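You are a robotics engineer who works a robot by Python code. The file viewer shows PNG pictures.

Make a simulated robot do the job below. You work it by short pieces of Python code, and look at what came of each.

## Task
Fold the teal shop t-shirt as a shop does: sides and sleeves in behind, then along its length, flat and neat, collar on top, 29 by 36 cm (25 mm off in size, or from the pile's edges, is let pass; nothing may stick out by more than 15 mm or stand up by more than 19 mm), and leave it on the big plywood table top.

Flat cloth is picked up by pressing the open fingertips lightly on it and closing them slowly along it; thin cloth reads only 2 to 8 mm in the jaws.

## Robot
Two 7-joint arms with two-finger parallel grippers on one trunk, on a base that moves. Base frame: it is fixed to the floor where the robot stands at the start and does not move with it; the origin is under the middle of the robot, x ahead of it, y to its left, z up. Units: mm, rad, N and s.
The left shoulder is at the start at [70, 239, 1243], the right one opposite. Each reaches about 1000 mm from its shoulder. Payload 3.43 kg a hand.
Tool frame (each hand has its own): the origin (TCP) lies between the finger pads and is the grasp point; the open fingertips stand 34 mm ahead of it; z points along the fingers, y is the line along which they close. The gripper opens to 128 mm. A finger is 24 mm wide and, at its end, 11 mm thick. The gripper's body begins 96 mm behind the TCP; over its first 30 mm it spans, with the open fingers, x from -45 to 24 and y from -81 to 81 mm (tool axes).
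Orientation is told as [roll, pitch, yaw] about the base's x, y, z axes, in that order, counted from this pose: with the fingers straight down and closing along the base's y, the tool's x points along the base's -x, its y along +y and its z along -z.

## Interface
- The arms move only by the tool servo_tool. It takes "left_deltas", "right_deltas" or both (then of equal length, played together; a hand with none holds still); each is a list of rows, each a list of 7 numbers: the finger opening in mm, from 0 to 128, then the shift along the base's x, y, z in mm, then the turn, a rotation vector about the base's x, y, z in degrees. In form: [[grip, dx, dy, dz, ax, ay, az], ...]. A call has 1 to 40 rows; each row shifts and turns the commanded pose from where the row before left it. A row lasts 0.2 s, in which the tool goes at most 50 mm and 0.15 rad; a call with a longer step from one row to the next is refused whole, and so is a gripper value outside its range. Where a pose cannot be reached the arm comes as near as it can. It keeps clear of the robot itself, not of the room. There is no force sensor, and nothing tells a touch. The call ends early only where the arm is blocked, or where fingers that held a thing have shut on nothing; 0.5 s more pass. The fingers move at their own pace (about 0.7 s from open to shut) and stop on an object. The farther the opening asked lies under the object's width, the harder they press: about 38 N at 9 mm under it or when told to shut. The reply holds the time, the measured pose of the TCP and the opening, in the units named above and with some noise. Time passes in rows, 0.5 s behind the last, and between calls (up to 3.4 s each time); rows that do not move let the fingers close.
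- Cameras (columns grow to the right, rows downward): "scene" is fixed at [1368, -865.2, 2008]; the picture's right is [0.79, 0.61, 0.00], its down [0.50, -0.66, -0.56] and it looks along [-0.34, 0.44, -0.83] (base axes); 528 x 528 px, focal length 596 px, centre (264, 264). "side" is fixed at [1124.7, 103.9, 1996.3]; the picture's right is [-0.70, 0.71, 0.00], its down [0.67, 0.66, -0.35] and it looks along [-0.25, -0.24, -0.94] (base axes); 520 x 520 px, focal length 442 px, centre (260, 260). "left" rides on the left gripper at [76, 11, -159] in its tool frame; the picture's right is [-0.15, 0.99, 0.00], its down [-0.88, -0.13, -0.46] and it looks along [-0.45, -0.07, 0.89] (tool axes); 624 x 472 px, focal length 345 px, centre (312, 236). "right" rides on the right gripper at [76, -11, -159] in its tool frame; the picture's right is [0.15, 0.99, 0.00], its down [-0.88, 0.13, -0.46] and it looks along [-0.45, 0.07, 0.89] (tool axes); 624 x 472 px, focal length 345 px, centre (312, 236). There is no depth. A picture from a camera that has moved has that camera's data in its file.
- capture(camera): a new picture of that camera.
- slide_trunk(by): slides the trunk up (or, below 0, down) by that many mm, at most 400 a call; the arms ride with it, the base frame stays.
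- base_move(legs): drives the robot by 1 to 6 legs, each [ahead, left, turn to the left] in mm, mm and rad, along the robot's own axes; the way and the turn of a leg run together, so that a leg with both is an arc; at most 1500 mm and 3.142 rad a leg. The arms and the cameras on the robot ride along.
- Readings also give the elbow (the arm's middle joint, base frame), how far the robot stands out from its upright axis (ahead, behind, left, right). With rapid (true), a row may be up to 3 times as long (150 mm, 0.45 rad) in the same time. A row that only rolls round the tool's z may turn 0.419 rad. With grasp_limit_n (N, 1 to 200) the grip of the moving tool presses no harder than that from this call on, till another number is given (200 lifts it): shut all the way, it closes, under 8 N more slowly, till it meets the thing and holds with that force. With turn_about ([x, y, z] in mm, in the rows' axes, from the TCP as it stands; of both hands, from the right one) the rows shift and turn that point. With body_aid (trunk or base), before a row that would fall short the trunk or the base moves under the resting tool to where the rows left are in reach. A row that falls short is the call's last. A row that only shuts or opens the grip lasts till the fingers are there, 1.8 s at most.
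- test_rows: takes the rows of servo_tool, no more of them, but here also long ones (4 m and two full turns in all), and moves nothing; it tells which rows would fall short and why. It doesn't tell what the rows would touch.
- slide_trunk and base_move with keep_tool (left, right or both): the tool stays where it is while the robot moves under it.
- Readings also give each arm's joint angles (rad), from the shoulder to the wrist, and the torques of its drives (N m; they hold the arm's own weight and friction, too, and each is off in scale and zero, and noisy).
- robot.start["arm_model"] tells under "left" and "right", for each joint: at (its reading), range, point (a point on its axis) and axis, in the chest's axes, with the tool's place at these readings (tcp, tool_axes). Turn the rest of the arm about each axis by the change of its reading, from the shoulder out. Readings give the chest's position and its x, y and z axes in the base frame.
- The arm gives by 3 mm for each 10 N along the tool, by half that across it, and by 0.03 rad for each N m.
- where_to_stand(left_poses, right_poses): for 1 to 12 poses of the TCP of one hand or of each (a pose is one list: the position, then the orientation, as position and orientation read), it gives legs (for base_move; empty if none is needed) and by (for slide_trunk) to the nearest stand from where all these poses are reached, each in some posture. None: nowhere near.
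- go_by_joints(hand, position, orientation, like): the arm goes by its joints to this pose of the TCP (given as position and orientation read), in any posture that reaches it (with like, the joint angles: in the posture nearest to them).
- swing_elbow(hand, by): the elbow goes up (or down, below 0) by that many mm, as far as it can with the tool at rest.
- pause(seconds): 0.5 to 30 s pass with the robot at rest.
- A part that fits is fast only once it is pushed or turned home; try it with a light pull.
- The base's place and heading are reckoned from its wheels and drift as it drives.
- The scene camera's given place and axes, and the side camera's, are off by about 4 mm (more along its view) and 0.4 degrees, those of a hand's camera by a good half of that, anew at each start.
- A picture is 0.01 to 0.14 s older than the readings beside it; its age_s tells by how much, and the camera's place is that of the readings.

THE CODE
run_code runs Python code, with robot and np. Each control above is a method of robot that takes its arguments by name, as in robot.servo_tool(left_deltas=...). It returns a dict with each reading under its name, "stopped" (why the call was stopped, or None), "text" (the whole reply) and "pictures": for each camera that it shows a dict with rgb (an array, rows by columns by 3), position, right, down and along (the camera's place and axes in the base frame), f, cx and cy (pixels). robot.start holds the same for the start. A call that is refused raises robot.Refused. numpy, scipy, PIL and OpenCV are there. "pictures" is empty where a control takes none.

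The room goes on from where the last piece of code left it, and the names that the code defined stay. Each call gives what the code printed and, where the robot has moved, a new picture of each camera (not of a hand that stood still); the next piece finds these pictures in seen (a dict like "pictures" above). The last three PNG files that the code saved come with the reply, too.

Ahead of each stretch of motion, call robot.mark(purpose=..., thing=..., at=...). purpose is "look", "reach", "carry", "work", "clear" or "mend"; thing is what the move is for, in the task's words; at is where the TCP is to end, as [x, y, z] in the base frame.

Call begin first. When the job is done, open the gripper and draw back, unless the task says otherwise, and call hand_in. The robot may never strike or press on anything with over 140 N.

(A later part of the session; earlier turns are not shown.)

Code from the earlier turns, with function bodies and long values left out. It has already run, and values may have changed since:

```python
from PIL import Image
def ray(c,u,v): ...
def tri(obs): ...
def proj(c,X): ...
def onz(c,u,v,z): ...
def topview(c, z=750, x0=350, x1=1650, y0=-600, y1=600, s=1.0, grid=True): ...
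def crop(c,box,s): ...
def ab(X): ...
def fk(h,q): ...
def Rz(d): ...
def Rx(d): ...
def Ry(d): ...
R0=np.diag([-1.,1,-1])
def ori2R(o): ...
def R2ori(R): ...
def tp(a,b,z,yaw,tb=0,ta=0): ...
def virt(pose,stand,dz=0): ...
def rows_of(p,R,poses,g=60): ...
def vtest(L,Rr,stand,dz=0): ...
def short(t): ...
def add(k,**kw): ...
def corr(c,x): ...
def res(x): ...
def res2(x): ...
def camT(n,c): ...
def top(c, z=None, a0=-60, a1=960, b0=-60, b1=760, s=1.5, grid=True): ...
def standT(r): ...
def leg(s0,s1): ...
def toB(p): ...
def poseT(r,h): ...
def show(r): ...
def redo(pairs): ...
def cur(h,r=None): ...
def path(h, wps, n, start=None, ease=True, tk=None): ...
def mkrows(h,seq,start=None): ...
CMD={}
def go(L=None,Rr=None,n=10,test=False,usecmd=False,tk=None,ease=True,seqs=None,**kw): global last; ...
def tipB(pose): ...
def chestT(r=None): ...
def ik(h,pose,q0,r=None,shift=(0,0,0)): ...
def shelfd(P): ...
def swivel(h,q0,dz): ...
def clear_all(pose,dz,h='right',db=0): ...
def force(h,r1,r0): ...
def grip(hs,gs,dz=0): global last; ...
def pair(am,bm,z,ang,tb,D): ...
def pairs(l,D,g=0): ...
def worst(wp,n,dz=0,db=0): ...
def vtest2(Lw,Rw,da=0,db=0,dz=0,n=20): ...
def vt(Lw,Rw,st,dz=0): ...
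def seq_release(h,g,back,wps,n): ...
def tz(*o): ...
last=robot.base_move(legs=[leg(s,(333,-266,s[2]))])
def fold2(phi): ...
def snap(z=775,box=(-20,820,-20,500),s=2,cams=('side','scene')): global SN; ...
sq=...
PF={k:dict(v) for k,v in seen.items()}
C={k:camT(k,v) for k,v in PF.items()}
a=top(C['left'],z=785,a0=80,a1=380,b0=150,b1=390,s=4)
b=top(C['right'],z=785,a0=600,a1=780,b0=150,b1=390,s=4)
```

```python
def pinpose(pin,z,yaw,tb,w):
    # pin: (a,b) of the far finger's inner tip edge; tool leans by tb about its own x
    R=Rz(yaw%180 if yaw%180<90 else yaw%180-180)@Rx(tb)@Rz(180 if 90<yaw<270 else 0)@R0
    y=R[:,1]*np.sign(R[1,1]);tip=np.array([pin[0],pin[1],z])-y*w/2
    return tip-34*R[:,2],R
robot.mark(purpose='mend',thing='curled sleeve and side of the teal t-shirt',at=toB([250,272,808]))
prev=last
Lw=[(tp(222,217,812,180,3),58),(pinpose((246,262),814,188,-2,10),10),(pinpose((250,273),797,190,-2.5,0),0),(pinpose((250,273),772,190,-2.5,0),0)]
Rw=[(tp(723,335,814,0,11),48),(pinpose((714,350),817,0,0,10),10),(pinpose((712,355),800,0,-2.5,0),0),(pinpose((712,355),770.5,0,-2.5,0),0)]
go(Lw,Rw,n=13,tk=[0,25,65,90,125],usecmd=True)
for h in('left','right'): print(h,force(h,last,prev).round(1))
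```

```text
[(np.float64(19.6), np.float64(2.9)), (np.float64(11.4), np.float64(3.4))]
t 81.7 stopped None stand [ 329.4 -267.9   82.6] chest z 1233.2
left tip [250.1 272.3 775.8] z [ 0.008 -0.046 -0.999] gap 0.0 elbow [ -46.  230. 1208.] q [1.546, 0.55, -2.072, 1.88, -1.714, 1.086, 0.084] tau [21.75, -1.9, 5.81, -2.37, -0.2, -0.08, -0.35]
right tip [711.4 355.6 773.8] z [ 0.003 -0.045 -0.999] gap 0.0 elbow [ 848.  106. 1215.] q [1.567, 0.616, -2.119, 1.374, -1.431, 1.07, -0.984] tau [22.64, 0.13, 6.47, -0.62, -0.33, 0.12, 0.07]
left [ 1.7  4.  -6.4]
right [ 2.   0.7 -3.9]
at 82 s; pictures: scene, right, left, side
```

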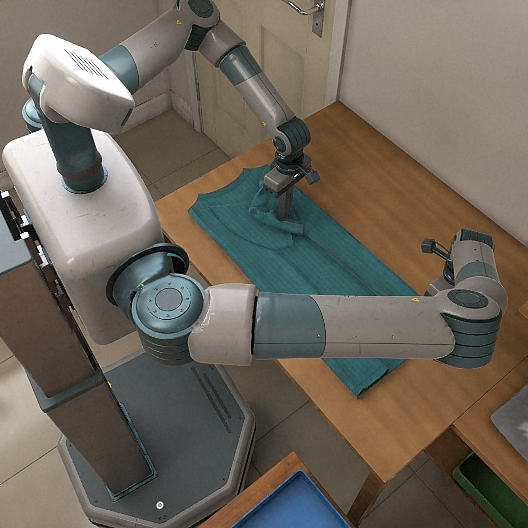

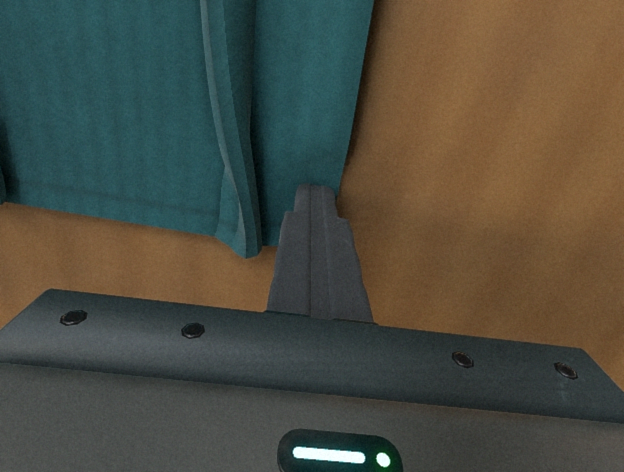

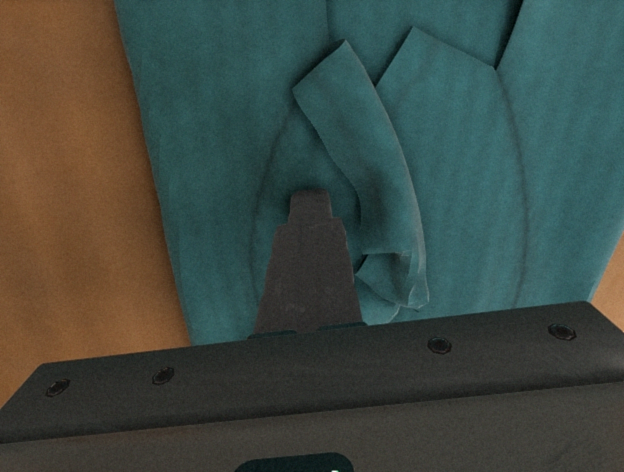

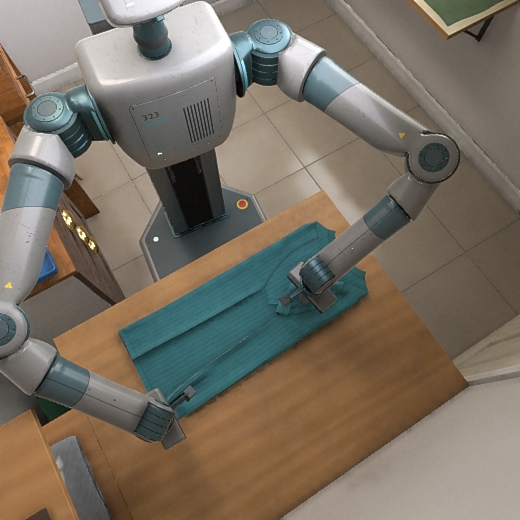

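```python
def spread(pin,z,yaw,tb,W,n,w0=0):
    ws=np.linspace(w0,W,n+1)[1:]
    return [(pinpose(pin,z,yaw,tb,w),g) for w,g in zip(list(ws)+[W],[w0]+list(ws))]
sq={'left':spread((250,273),772,190,-2.5,115,9),'right':spread((712,355),770.5,0,-2.5,92,9)}
robot.mark(purpose='mend',thing='curled sleeve and side of the teal t-shirt',at=toB(sq['left'][-1][0][0]))
go(seqs=sq,usecmd=True)
snap()
```

```text
[(np.float64(6.4), np.float64(0.0)), (np.float64(5.1), np.float64(0.0))]
t 84.0 stopped None stand [ 329.4 -267.9   82.6] chest z 1233.1
left tip [260.5 217.4 776.8] z [ 0.01  -0.037 -0.999] gap 114.7 elbow [ -44.  231. 1204.] q [1.536, 0.543, -2.084, 2.047, -1.827, 1.103, 0.29] tau [21.0, -1.89, 5.54, -0.22, 0.5, -0.13, -0.21]
right tip [711.4 310.  772.7] z [ 0.003 -0.047 -0.999] gap 92.3 elbow [ 875.   84. 1224.] q [1.595, 0.696, -2.149, 1.56, -1.513, 1.044, -0.862] tau [23.99, 0.31, 8.45, 0.03, -0.23, 0.24, -0.03]
at 84 s; pictures: scene, right, left, side, t1.png, t2.png
```

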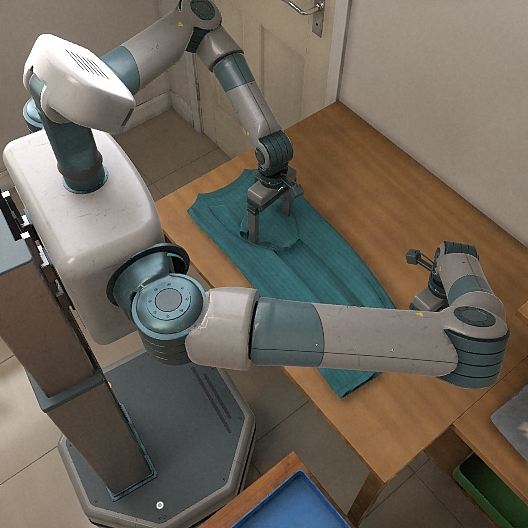

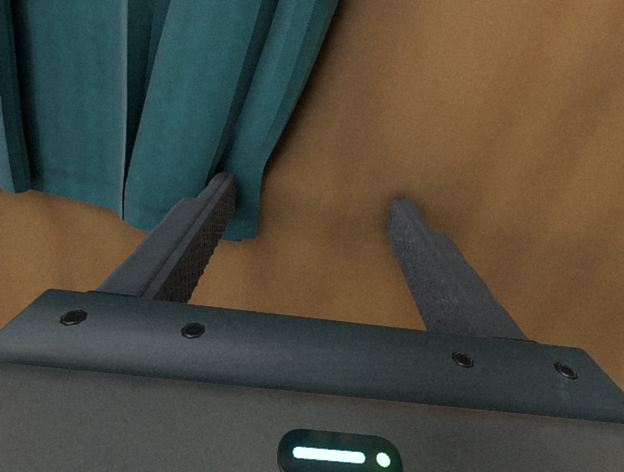

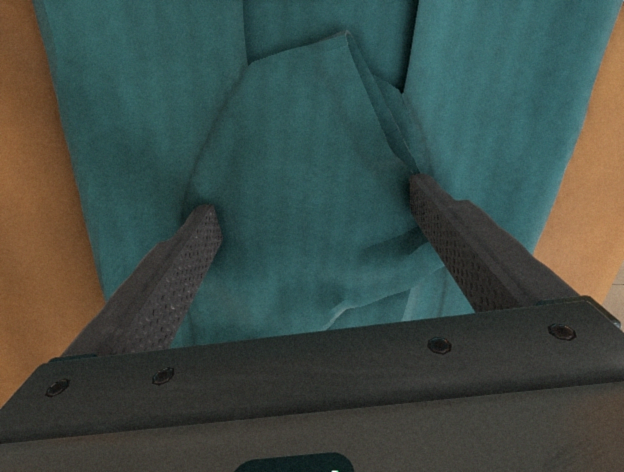

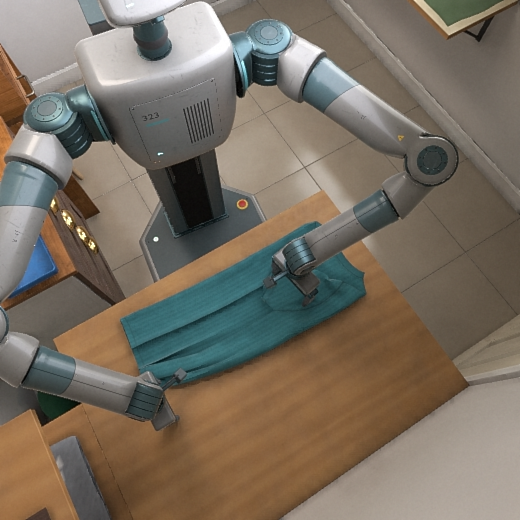

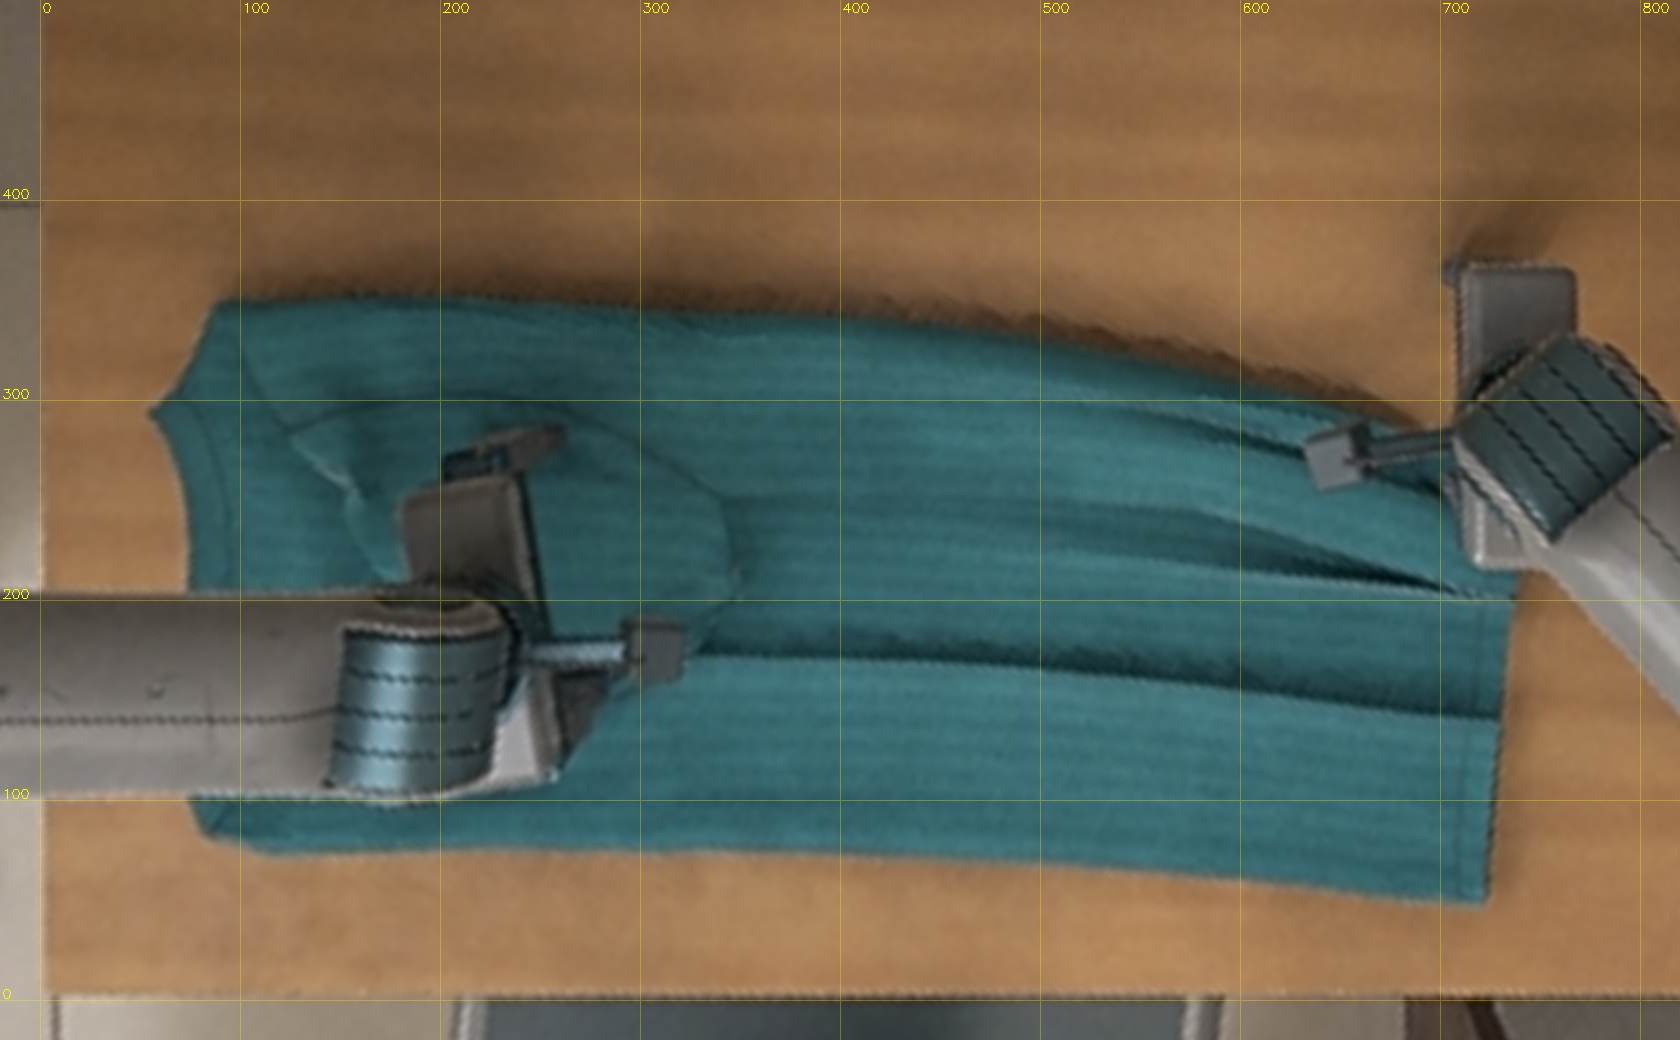

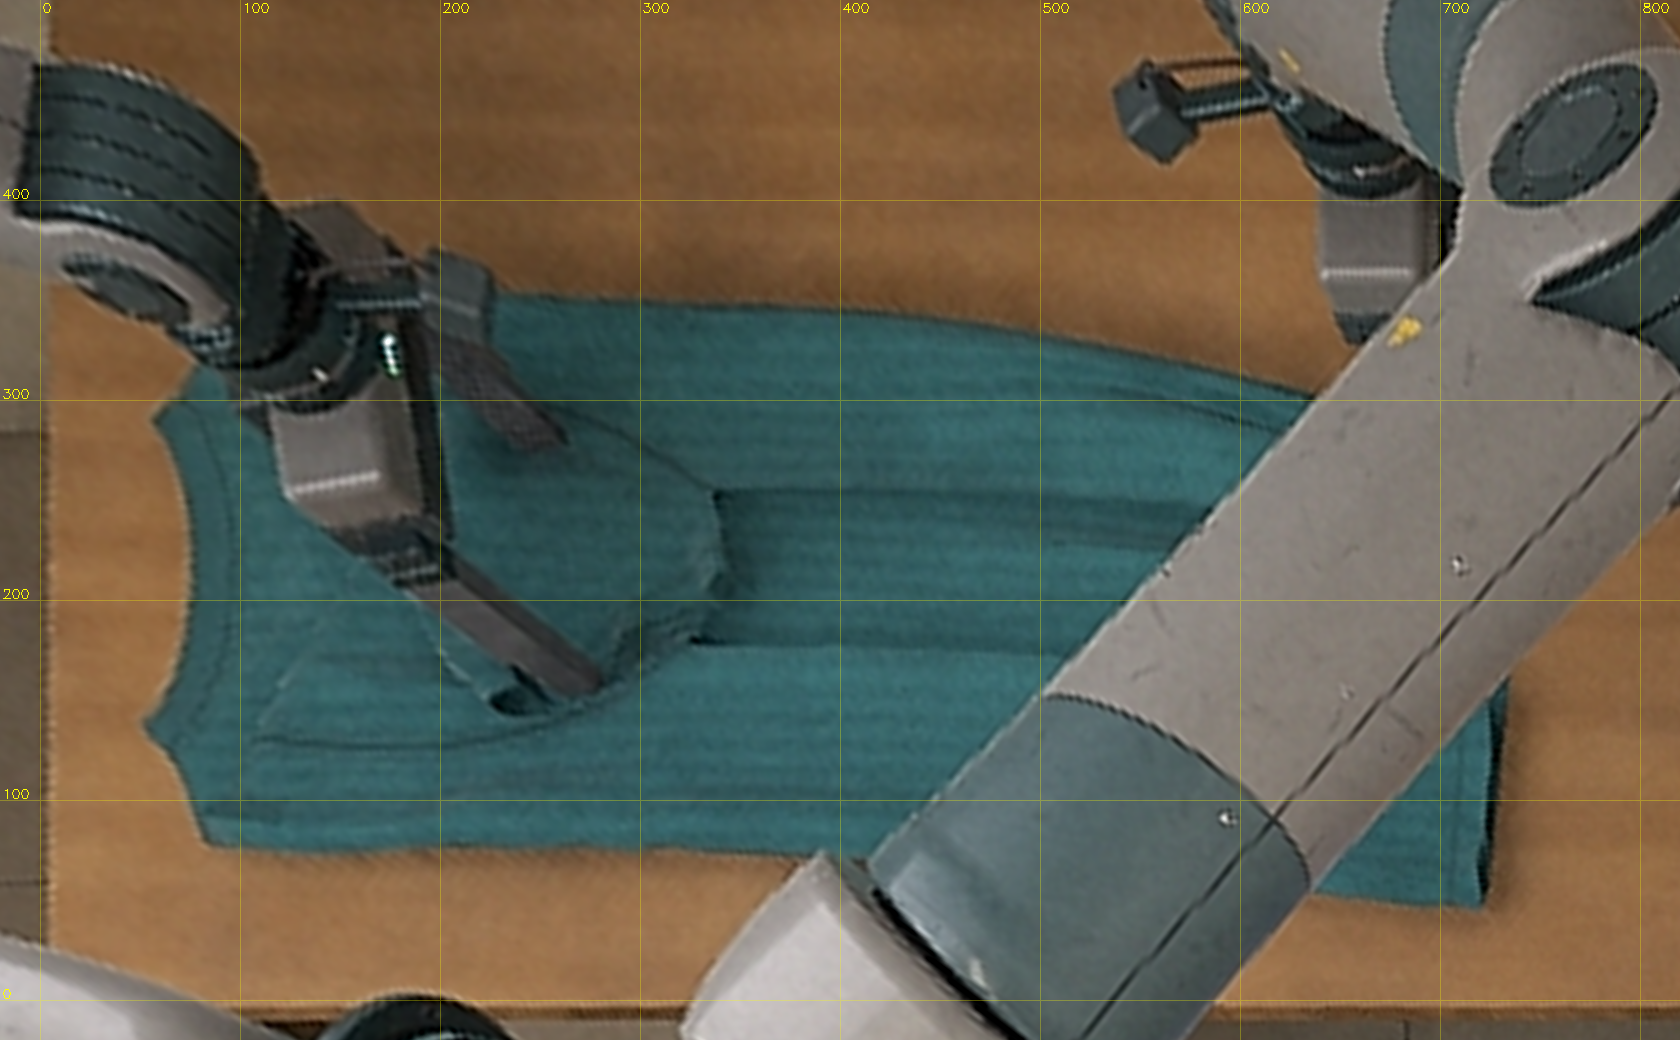

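```python
PG={k:dict(v) for k,v in seen.items()}
crop(seen['right'],(0,0,360,280),4).save('c2.png');crop(seen['left'],(180,10,520,340),4).save('c.png')
C={k:camT(k,v) for k,v in PG.items()}
a=top(C['left'],z=778,a0=130,a1=400,b0=60,b1=390,s=3.5)
b=top(C['right'],z=775,a0=580,a1=780,b0=60,b1=390,s=3.5)
Image.fromarray(np.hstack([a,b])).save('t1.png')
for h in('left','right'): print(h,force(h,last,prev).round(1))
```

```text
left [ 0.7 -0.8 -3.9]
right [ 1.2 -0.6  0.1]
at 84 s; pictures: c2.png, c.png, t1.png
```

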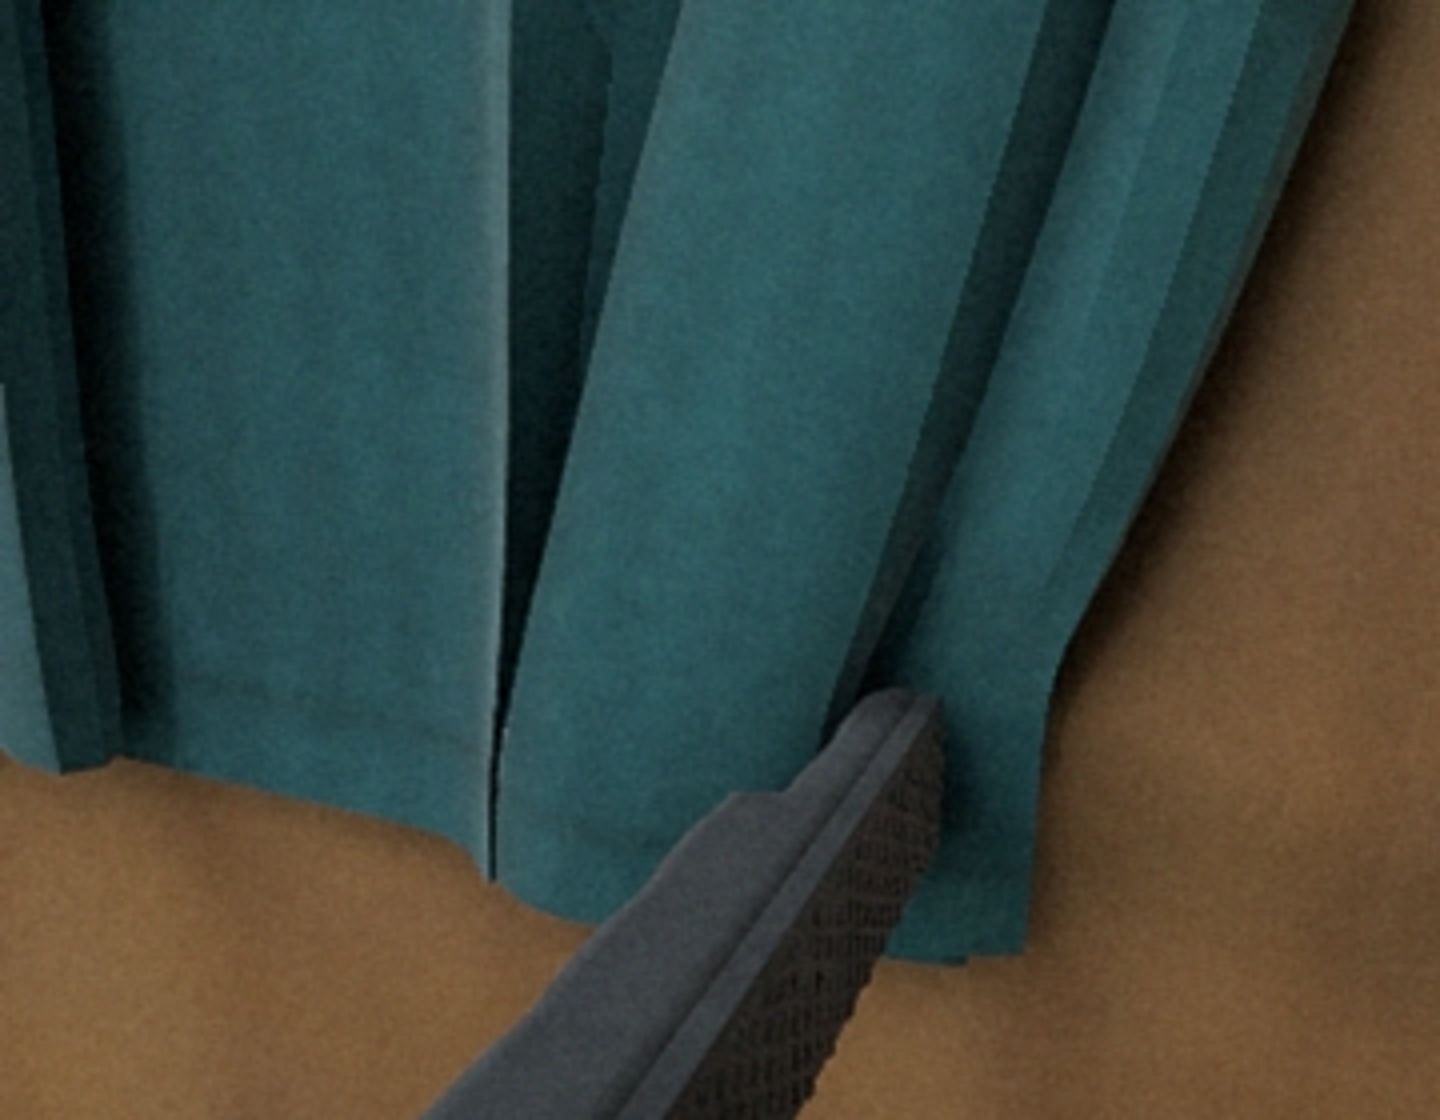

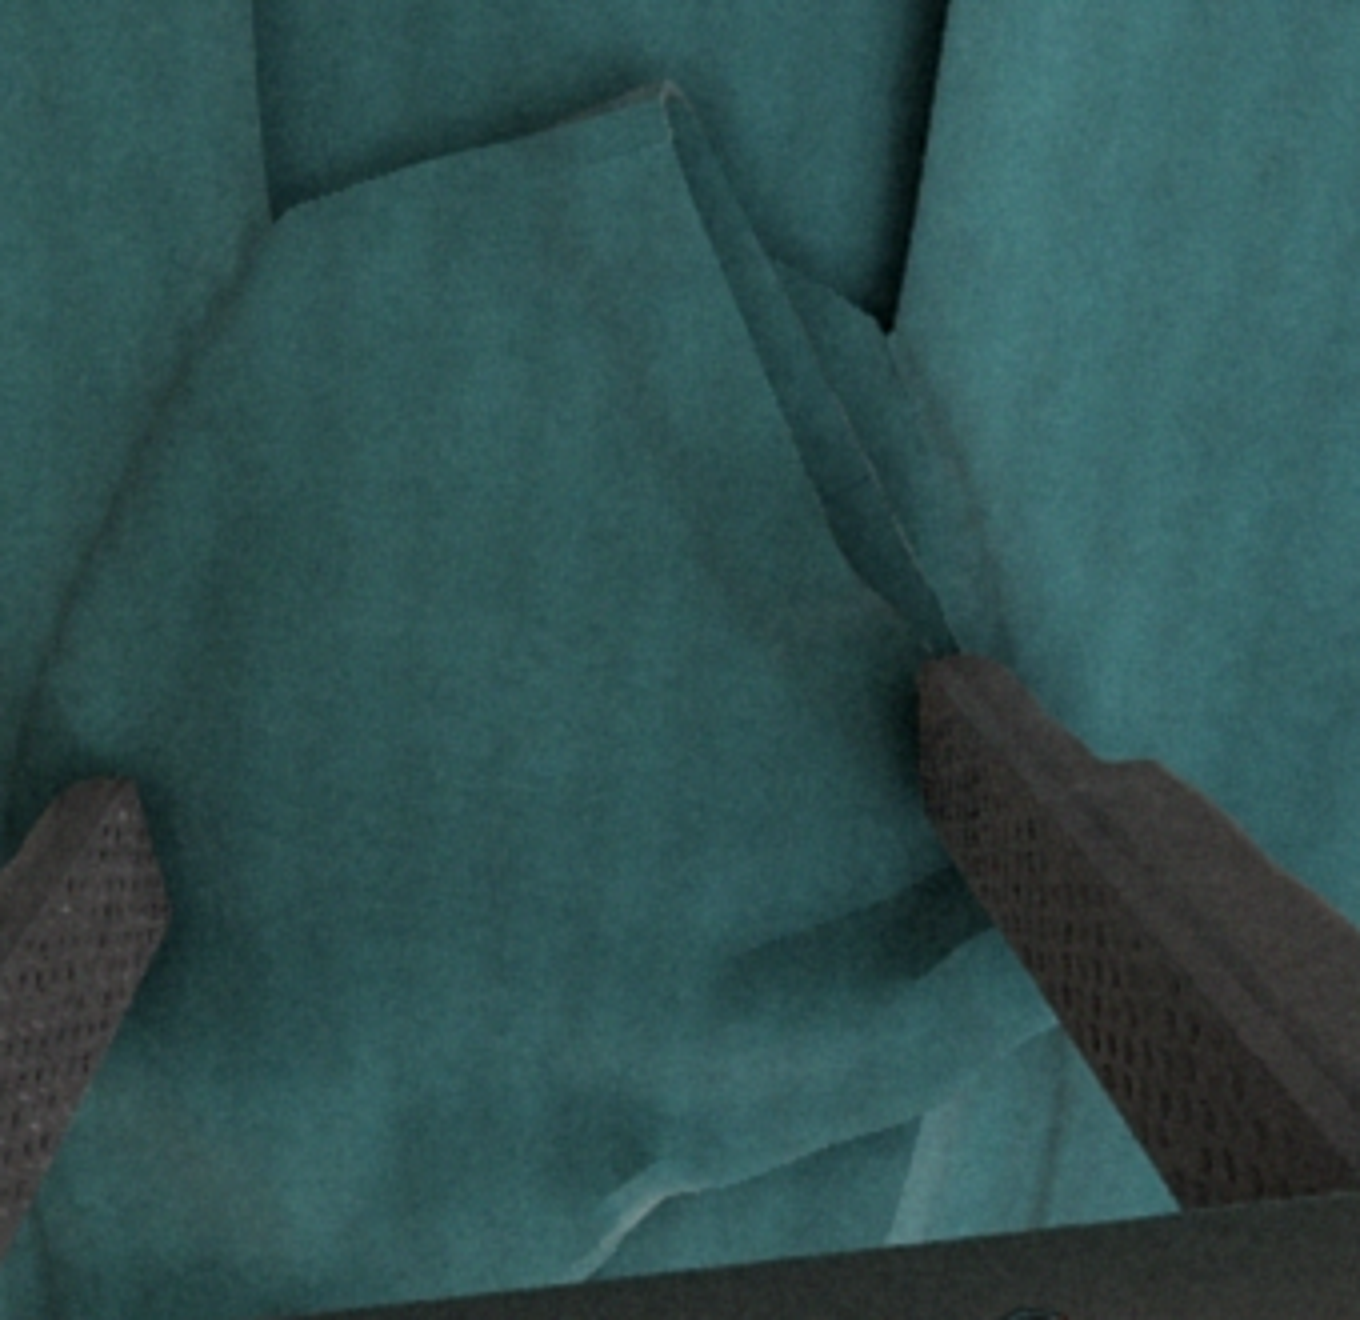

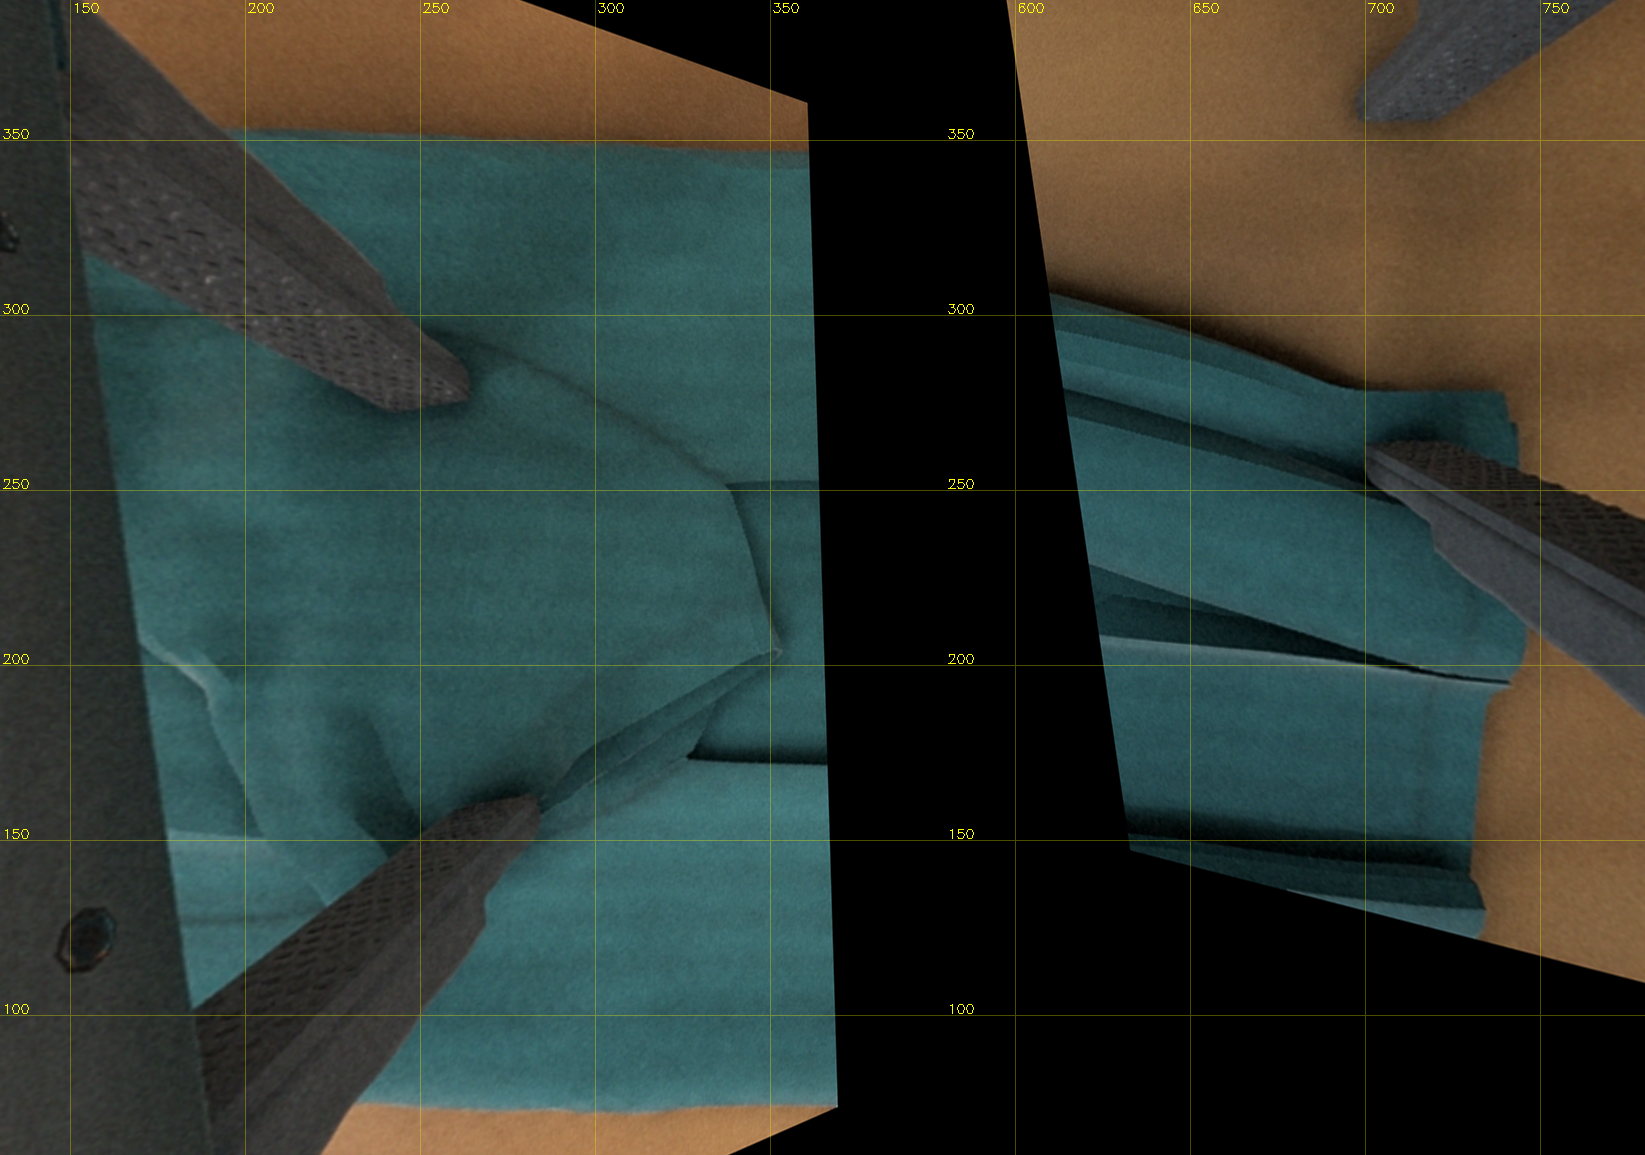

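```python
def nearpose(pin,z,tb,w):
    R=Rx(tb)@R0;y=R[:,1];tip=np.array([pin[0],pin[1],z])+y*w/2
    return tip-34*R[:,2],R
robot.mark(purpose='mend',thing='hem corner of the teal t-shirt',at=toB([714,400,806]))
sq={'right':path('right',[(nearpose((712,264),768.5,3,92),92)],3,CMD['right'],ease=False)}
sq['right']+=path('right',[(nearpose((715,355),768.5,3,92),92)],10,sq['right'][-1][0])
go(seqs=sq,usecmd=True);print(force('right',last,prev).round(1))
snap()
```

```text
[(np.float64(12.0), np.float64(1.8))]
t 87.0 stopped None stand [ 329.4 -267.9   82.6] chest z 1232.4
left tip [260.3 216.4 776.9] z [ 0.01  -0.037 -0.999] gap 114.7 elbow [ -43.  231. 1204.] q [1.538, 0.543, -2.084, 2.047, -1.824, 1.105, 0.288] tau [21.85, -0.59, 5.31, -0.6, 0.37, 0.04, -0.2]
right tip [713.4 400.2 775.3] z [ 0.002  0.03  -1.   ] gap 92.9 elbow [ 834.  117. 1208.] q [1.546, 0.576, -2.087, 1.262, -1.438, 1.033, -1.033] tau [24.1, 0.58, 6.04, -1.07, -1.12, -0.96, 0.13]
[ 3.1  3.4 -3.8]
at 87 s; pictures: scene, right, side, t1.png, t2.png
```

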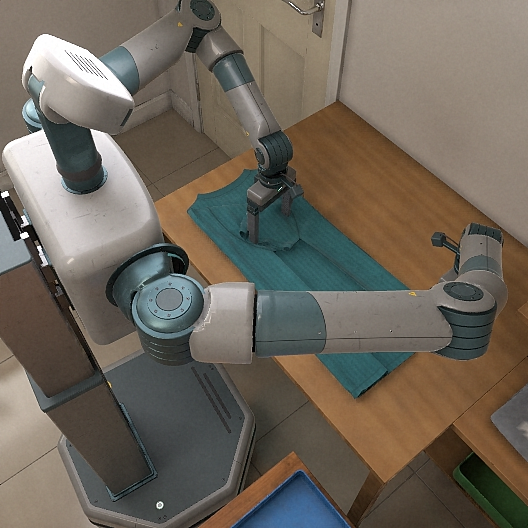

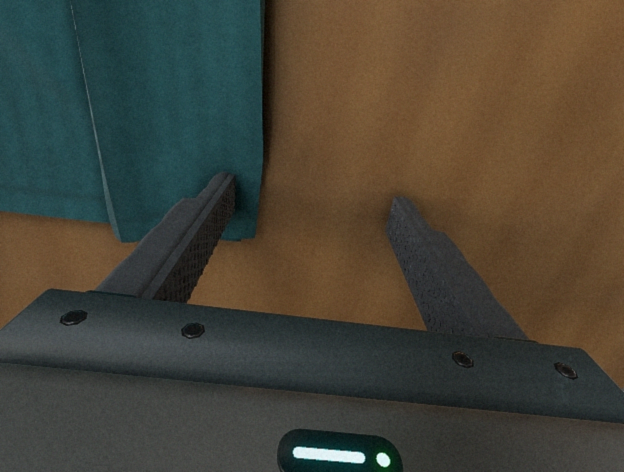

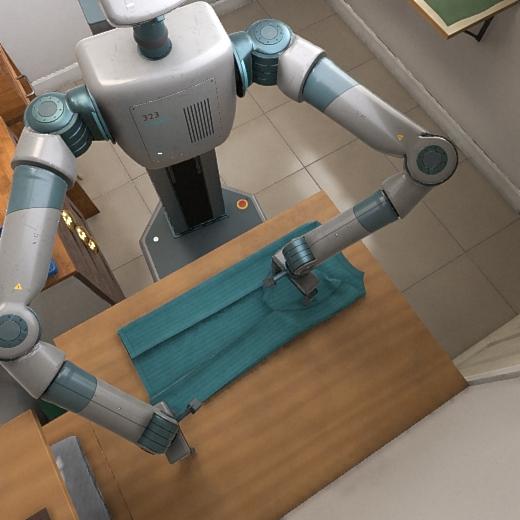

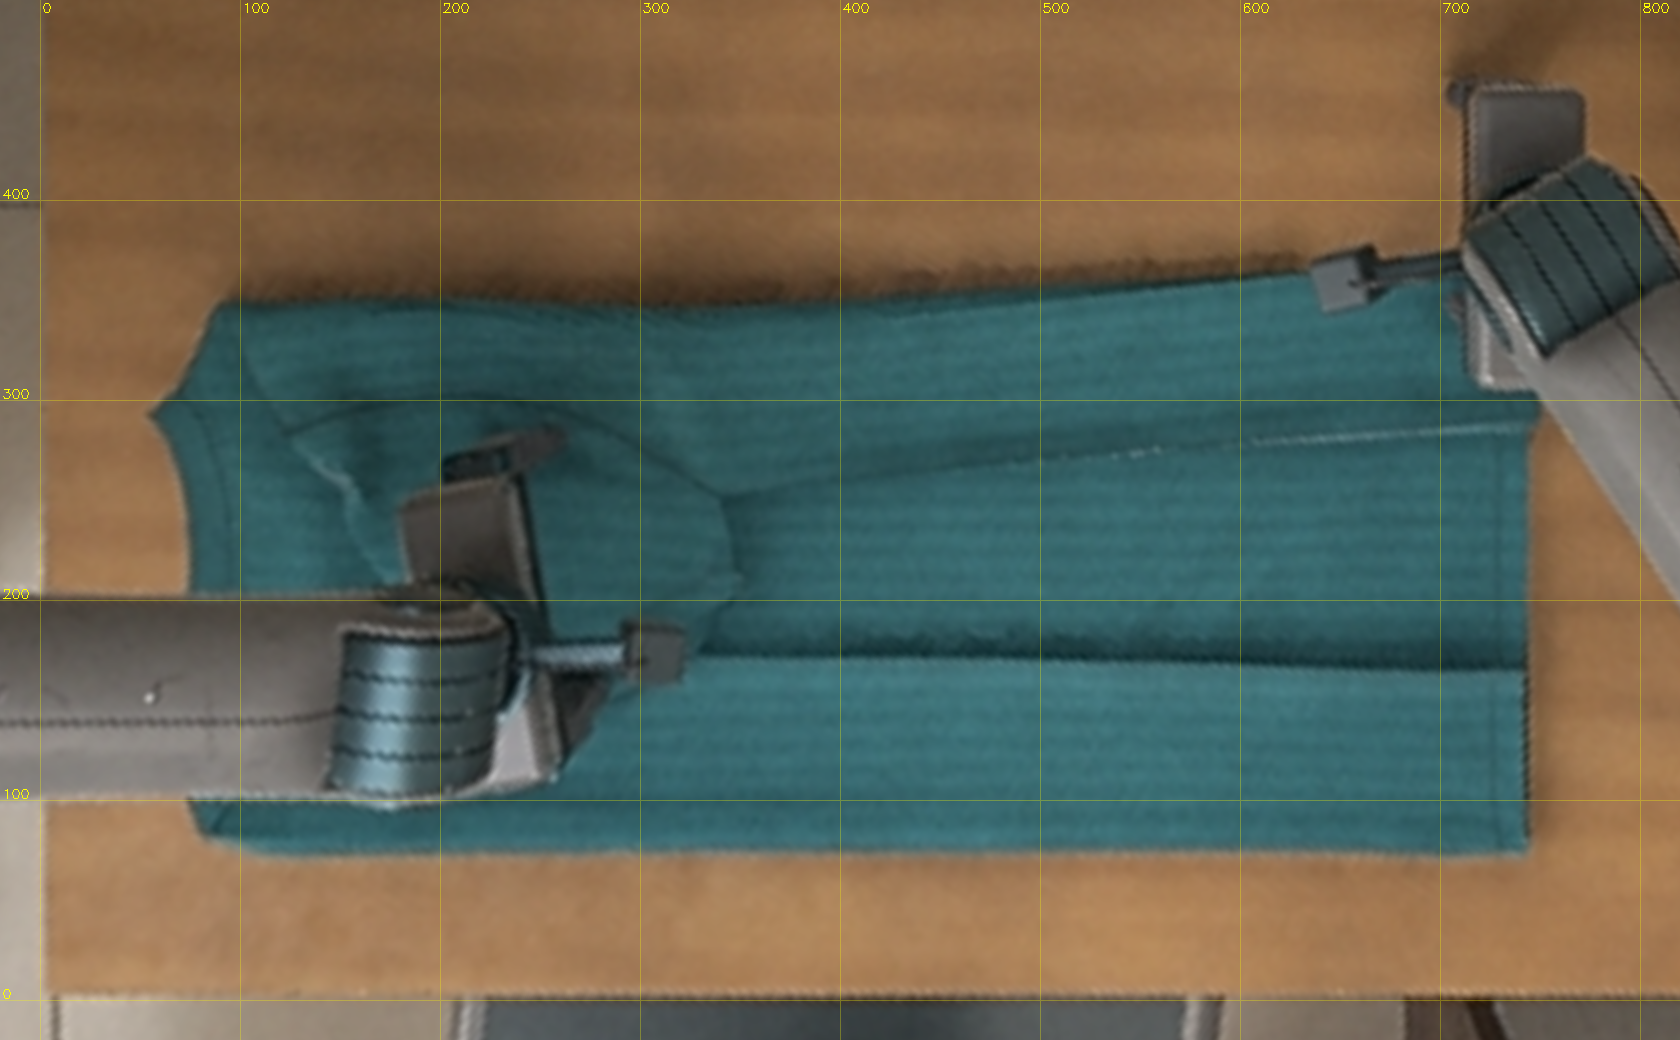

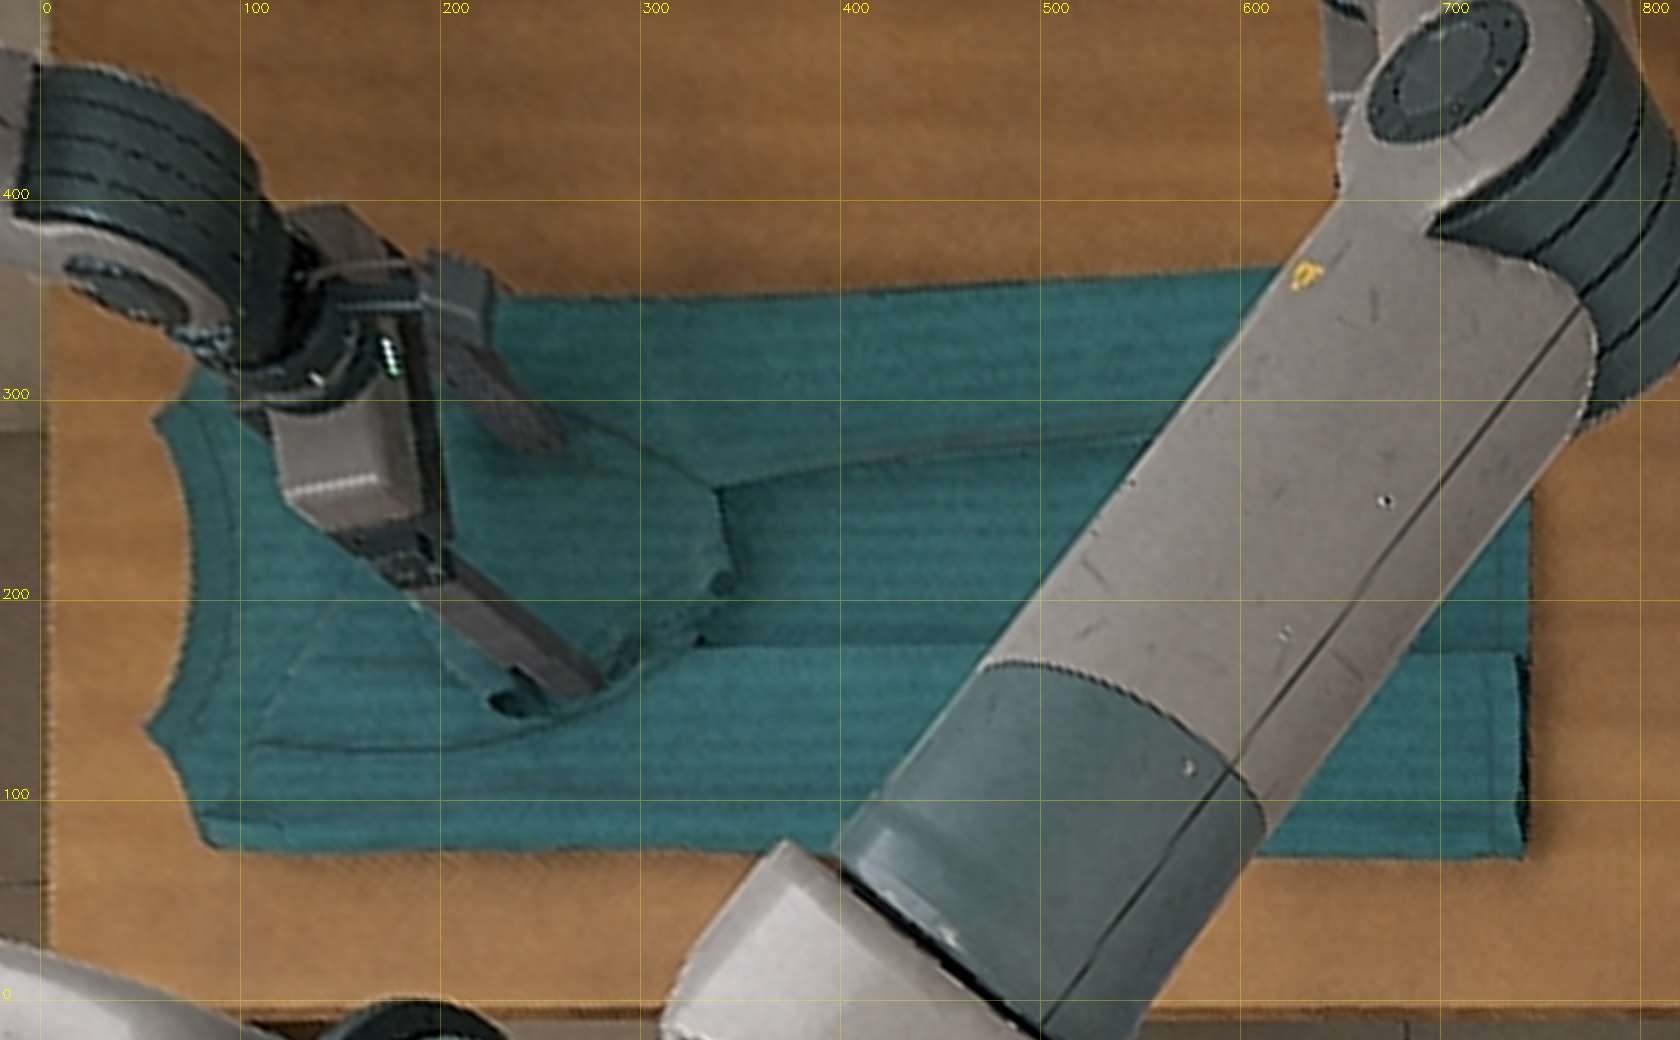

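```python
def arc3(t0=42,t1=42,drag=0,bL=331,bR=92,yL=90,yR=90):
    fold=276-drag;out=[]
    l=[(-45,758,t0),(-4,773,t0),(10-drag*.6,850,t0*.8),(fold-200,975,t0*.4),(fold,1050,0),(fold+150,970,-t1*.5),(fold+250,860,-t1*.85),(fold+283,797,-t1),(fold+330,825,-t1*.8)]
    return [(tp(a,bL,z,yL,0,t),0) for a,z,t in l],[(tp(a,bR,z,yR,0,t),0) for a,z,t in l]
def vt3(Lw,Rw,st,dz=0):
    s=standT(last);Q=Rz(s[2]-st[2]);a={}
    for h,w in(('left',Lw),('right',Rw)):
        sq=[((Q@(p-np.array([st[0],st[1],dz]))+np.array([s[0],s[1],0]),Q@R),g) for (p,R),g in w]
        p,R=cur(h);sq=[((p+[0,0,120],R),0)]+sq
        a[h+'_deltas']=mkrows(h,sq)
    import re
    try: t=short(robot.test_rows(**a)['text'])
    except robot.Refused as e: t=str(e)
    t=re.sub(r'; (another|the last)[^)]*\)',')',t).replace('hand would fall short','').replace('\n',' | ');print(st,dz,t)
for st in((150,-300,45),(120,-310,60),(50,-320,45),(250,-290,50),(330,-270,60)):
    for dz in(0,100): vt3(*arc3(),st,dz)
```

```text
(150, -300, 45) 0 left : row 8, 9, 10 (row 8: the arm is stretched; short by 21.0 mm and 0.035 rad; no clear posture reaches the last pose from here; it does with the base 200.0 mm ahead and 0.0 to the left) | right : row 2, 3, 4, 5, 6, 9, 10 (row 2: the arm would meet the robot's body; short by 367.0 mm and 0.89 rad)
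(150, -300, 45) 100 left : row 2, 3, 4, 8, 9, 10 (row 2: joint 3, 7 at its end ; short by 99.0 mm and 0.227 rad; no clear posture reaches the last pose from here; it does with the base 200.0 mm ahead and 0.0 to the left) | right : row 2, 3, 4, 5, 6, 8, 9, 10 (row 2: the arm would meet the robot's body; short by 386.0 mm and 0.925 rad)
(120, -310, 60) 0 left : row 2, 8, 9, 10 (row 2: joint 7 at its end ; short by 8.0 mm and 0.035 rad; no clear posture reaches the last pose from here; it does with the base 300.0 mm ahead and 0.0 to the left) | right : row 2, 3, 4, 5, 9, 10 (row 2: the arm would meet the robot's body; short by 258.0 mm and 0.663 rad)
(120, -310, 60) 100 left : row 8, 9, 10 (row 8: the arm is stretched; short by 134.0 mm and 0.209 rad; no clear posture reaches the last pose from here; it does with the base 212.0 mm ahead and -212.0 to the left) | right : row 2, 3, 4, 5, 8, 9, 10 (row 2: the arm would meet the robot's body; short by 279.0 mm and 0.698 rad)
(50, -320, 45) 0 left : row 2, 8, 9, 10 (row 2: joint 3, 7 at its end ; short by 10.0 mm and 0.035 rad; no clear posture reaches the last pose from here; it does with the base 300.0 mm ahead and 0.0 to the left) | right : row 2, 3, 4, 5, 6, 8, 9, 10 (row 2: the arm would meet the robot's body; short by 285.0 mm and 0.785 rad)
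(50, -320, 45) 100 left : row 8, 9, 10 (row 8: the arm is stretched; short by 132.0 mm and 0.209 rad; no clear posture reaches the last pose from here; it does with the base 300.0 mm ahead and 0.0 to the left) | right : row 2, 3, 4, 5, 6, 8, 9, 10 (row 2: the arm would meet the robot's body; short by 291.0 mm and 0.768 rad)
(250, -290, 50) 0 left : row 2, 9, 10 (row 2: joint 7 at its end ; short by 13.0 mm and 0.035 rad) | right : row 2, 3, 4, 5, 6 (row 2: the arm would meet the robot's body; short by 425.0 mm and 0.925 rad)
(250, -290, 50) 100 left : row 2, 3, 4, 9, 10 (row 2: joint 3, 7 at its end ; short by 116.0 mm and 0.262 rad) | right : row 2, 3, 4, 5, 6, 9, 10 (row 2: the arm would meet the robot's body; short by 430.0 mm and 0.925 rad)
(330, -270, 60) 0 left : row 2, 3 (row 2: joint 3, 7 at its end ; short by 57.0 mm and 0.157 rad) | right : row 2, 3, 4, 5, 6 (row 2: the arm would meet the robot's body; short by 439.0 mm and 0.89 rad)
(330, -270, 60) 100 left : row 2, 3, 4, 9, 10 (row 2: joint 7 at its end ; short by 129.0 mm and 0.332 rad) | right : row 2, 3, 4, 5, 6 (row 2: the arm would meet the robot's body; short by 447.0 mm and 0.89 rad)
at 87 s; pictures: scene, side
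```

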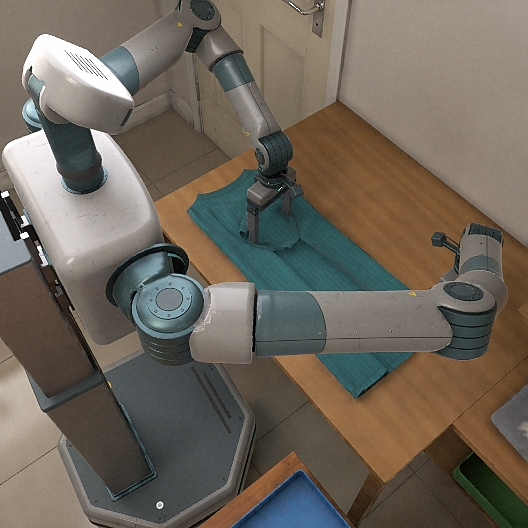

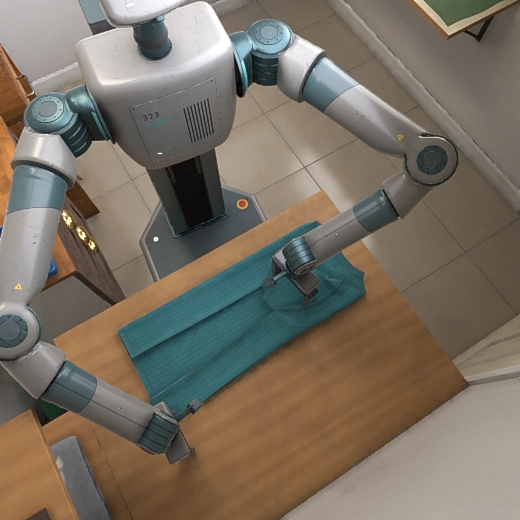

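```python
import re
def arcl(t0=45,t1=45,fold=276):
    return [(-50,750,t0),(-4,773,t0),(5,850,t0*.8),(fold-235,930,t0*.6),(fold-170,1000,t0*.4),(fold-90,1045,t0*.2),(fold,1055,0),(fold+75,1000,-t1*.3),(fold+150,930,-t1*.55),(fold+220,860,-t1*.8),(fold+283,797,-t1),(fold+325,830,-t1*.8)]
def window(st,dz,l,i0,bL=331,bR=92):
    s=standT(last);Q=Rz(s[2]-st[2]);out={}
    for dirn in(-1,1):
        idx=list(range(i0,len(l))) if dirn>0 else list(range(i0,-1,-1));a={}
        for h,b_,yaw in(('left',bL,270),('right',bR,-90)):
            sq=[tp(l[i][0],b_,l[i][1],yaw,0,l[i][2]) for i in idx]
            sq=[((Q@(p-np.array([st[0],st[1],dz]))+np.array([s[0],s[1],0]),Q@R),0) for p,R in sq]
            p,R=cur(h);sq=[((p+[0,0,100],R),0)]+sq
            a[h+'_deltas']=mkrows(h,sq)
        t=robot.test_rows(**a)['text']
        for line in t.split('\n'):
            m=re.match(r'(left|right) hand would fall short: row ([\d, ]+)\(row \d+: ([^;]*); short by ([\d.]+)',line)
            if m: out[m[1][0]+('+' if dirn>0 else '-')]=(idx[int(m[2].split(',')[0])-2],m[3].replace('(1 is at the shoulder)','').replace(' at its end ','')[:28],m[4])
    print(st,dz,'from',i0,out)
l=arcl()
for st,i0 in(((-200,-260,45),4),((-250,-200,45),4),((-150,-330,70),4),((-100,-340,90),4),((-350,-100,30),4),((330,-270,60),8),((250,-290,45),8),((400,-270,83),8),((300,-280,45),8)):
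    for dz in(0,120): window(st,dz,l,i0)
```

```text
(-200, -260, 45) 0 from 4 {'r-': (1, 'the arm would meet the robot', '59.0'), 'l+': (7, 'the arm is stretched', '45.0'), 'r+': (9, 'the arm is stretched', '35.0')}
(-200, -260, 45) 120 from 4 {'r-': (1, 'the arm would meet the robot', '50.0'), 'l+': (7, 'the arm is stretched', '46.0'), 'r+': (9, 'the arm is stretched', '62.0')}
(-250, -200, 45) 0 from 4 {'r-': (0, 'the arm would meet the robot', '26.0'), 'l+': (7, 'the arm is stretched', '60.0'), 'r+': (9, 'the arm is stretched', '40.0')}
(-250, -200, 45) 120 from 4 {'r-': (0, 'the arm would meet the robot', '31.0'), 'l+': (7, 'the arm is stretched', '60.0'), 'r+': (9, 'the arm is stretched', '64.0')}
(-150, -330, 70) 0 from 4 {'l+': (6, 'joint 2', '42.0'), 'r+': (10, 'the arm is stretched', '46.0')}
(-150, -330, 70) 120 from 4 {'r-': (0, 'the arm would meet the robot', '23.0'), 'l+': (6, 'joint 2', '39.0'), 'r+': (10, 'the arm is stretched', '82.0')}
(-100, -340, 90) 0 from 4 {'l+': (5, 'joint 2', '19.0')}
(-100, -340, 90) 120 from 4 {'l+': (5, 'joint 2', '18.0'), 'r+': (10, 'the arm is stretched', '21.0')}
(-350, -100, 30) 0 from 4 {'l+': (7, 'the arm is stretched', '58.0'), 'r+': (8, 'the arm is stretched', '26.0')}
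(-350, -100, 30) 120 from 4 {'l+': (7, 'the arm is stretched', '57.0'), 'r+': (8, 'the arm is stretched', '39.0')}
(330, -270, 60) 0 from 8 {'r-': (5, 'the arm would meet the robot', '96.0')}
(330, -270, 60) 120 from 8 {'r-': (5, 'joint 2', '81.0'), 'l+': (10, 'the arm is stretched', '37.0')}
(250, -290, 45) 0 from 8 {'r-': (5, 'joint 2', '96.0'), 'l+': (10, 'the arm is stretched', '8.0')}
(250, -290, 45) 120 from 8 {'r-': (5, 'joint 2', '96.0'), 'l+': (10, 'the arm is stretched', '48.0')}
(400, -270, 83) 0 from 8 {'r-': (5, 'the arm would meet the robot', '34.0'), 'l+': (10, 'joint 2', '53.0')}
(400, -270, 83) 120 from 8 {'l-': (0, 'the arm is stretched', '10.0'), 'r-': (5, 'joint 2', '20.0'), 'l+': (10, 'the arm would meet the robot', '86.0')}
(300, -280, 45) 0 from 8 {'r-': (6, 'joint 2', '34.0')}
(300, -280, 45) 120 from 8 {'r-': (6, 'joint 2', '33.0'), 'l+': (10, 'the arm is stretched', '12.0')}
at 87 s; pictures: scene, side
```

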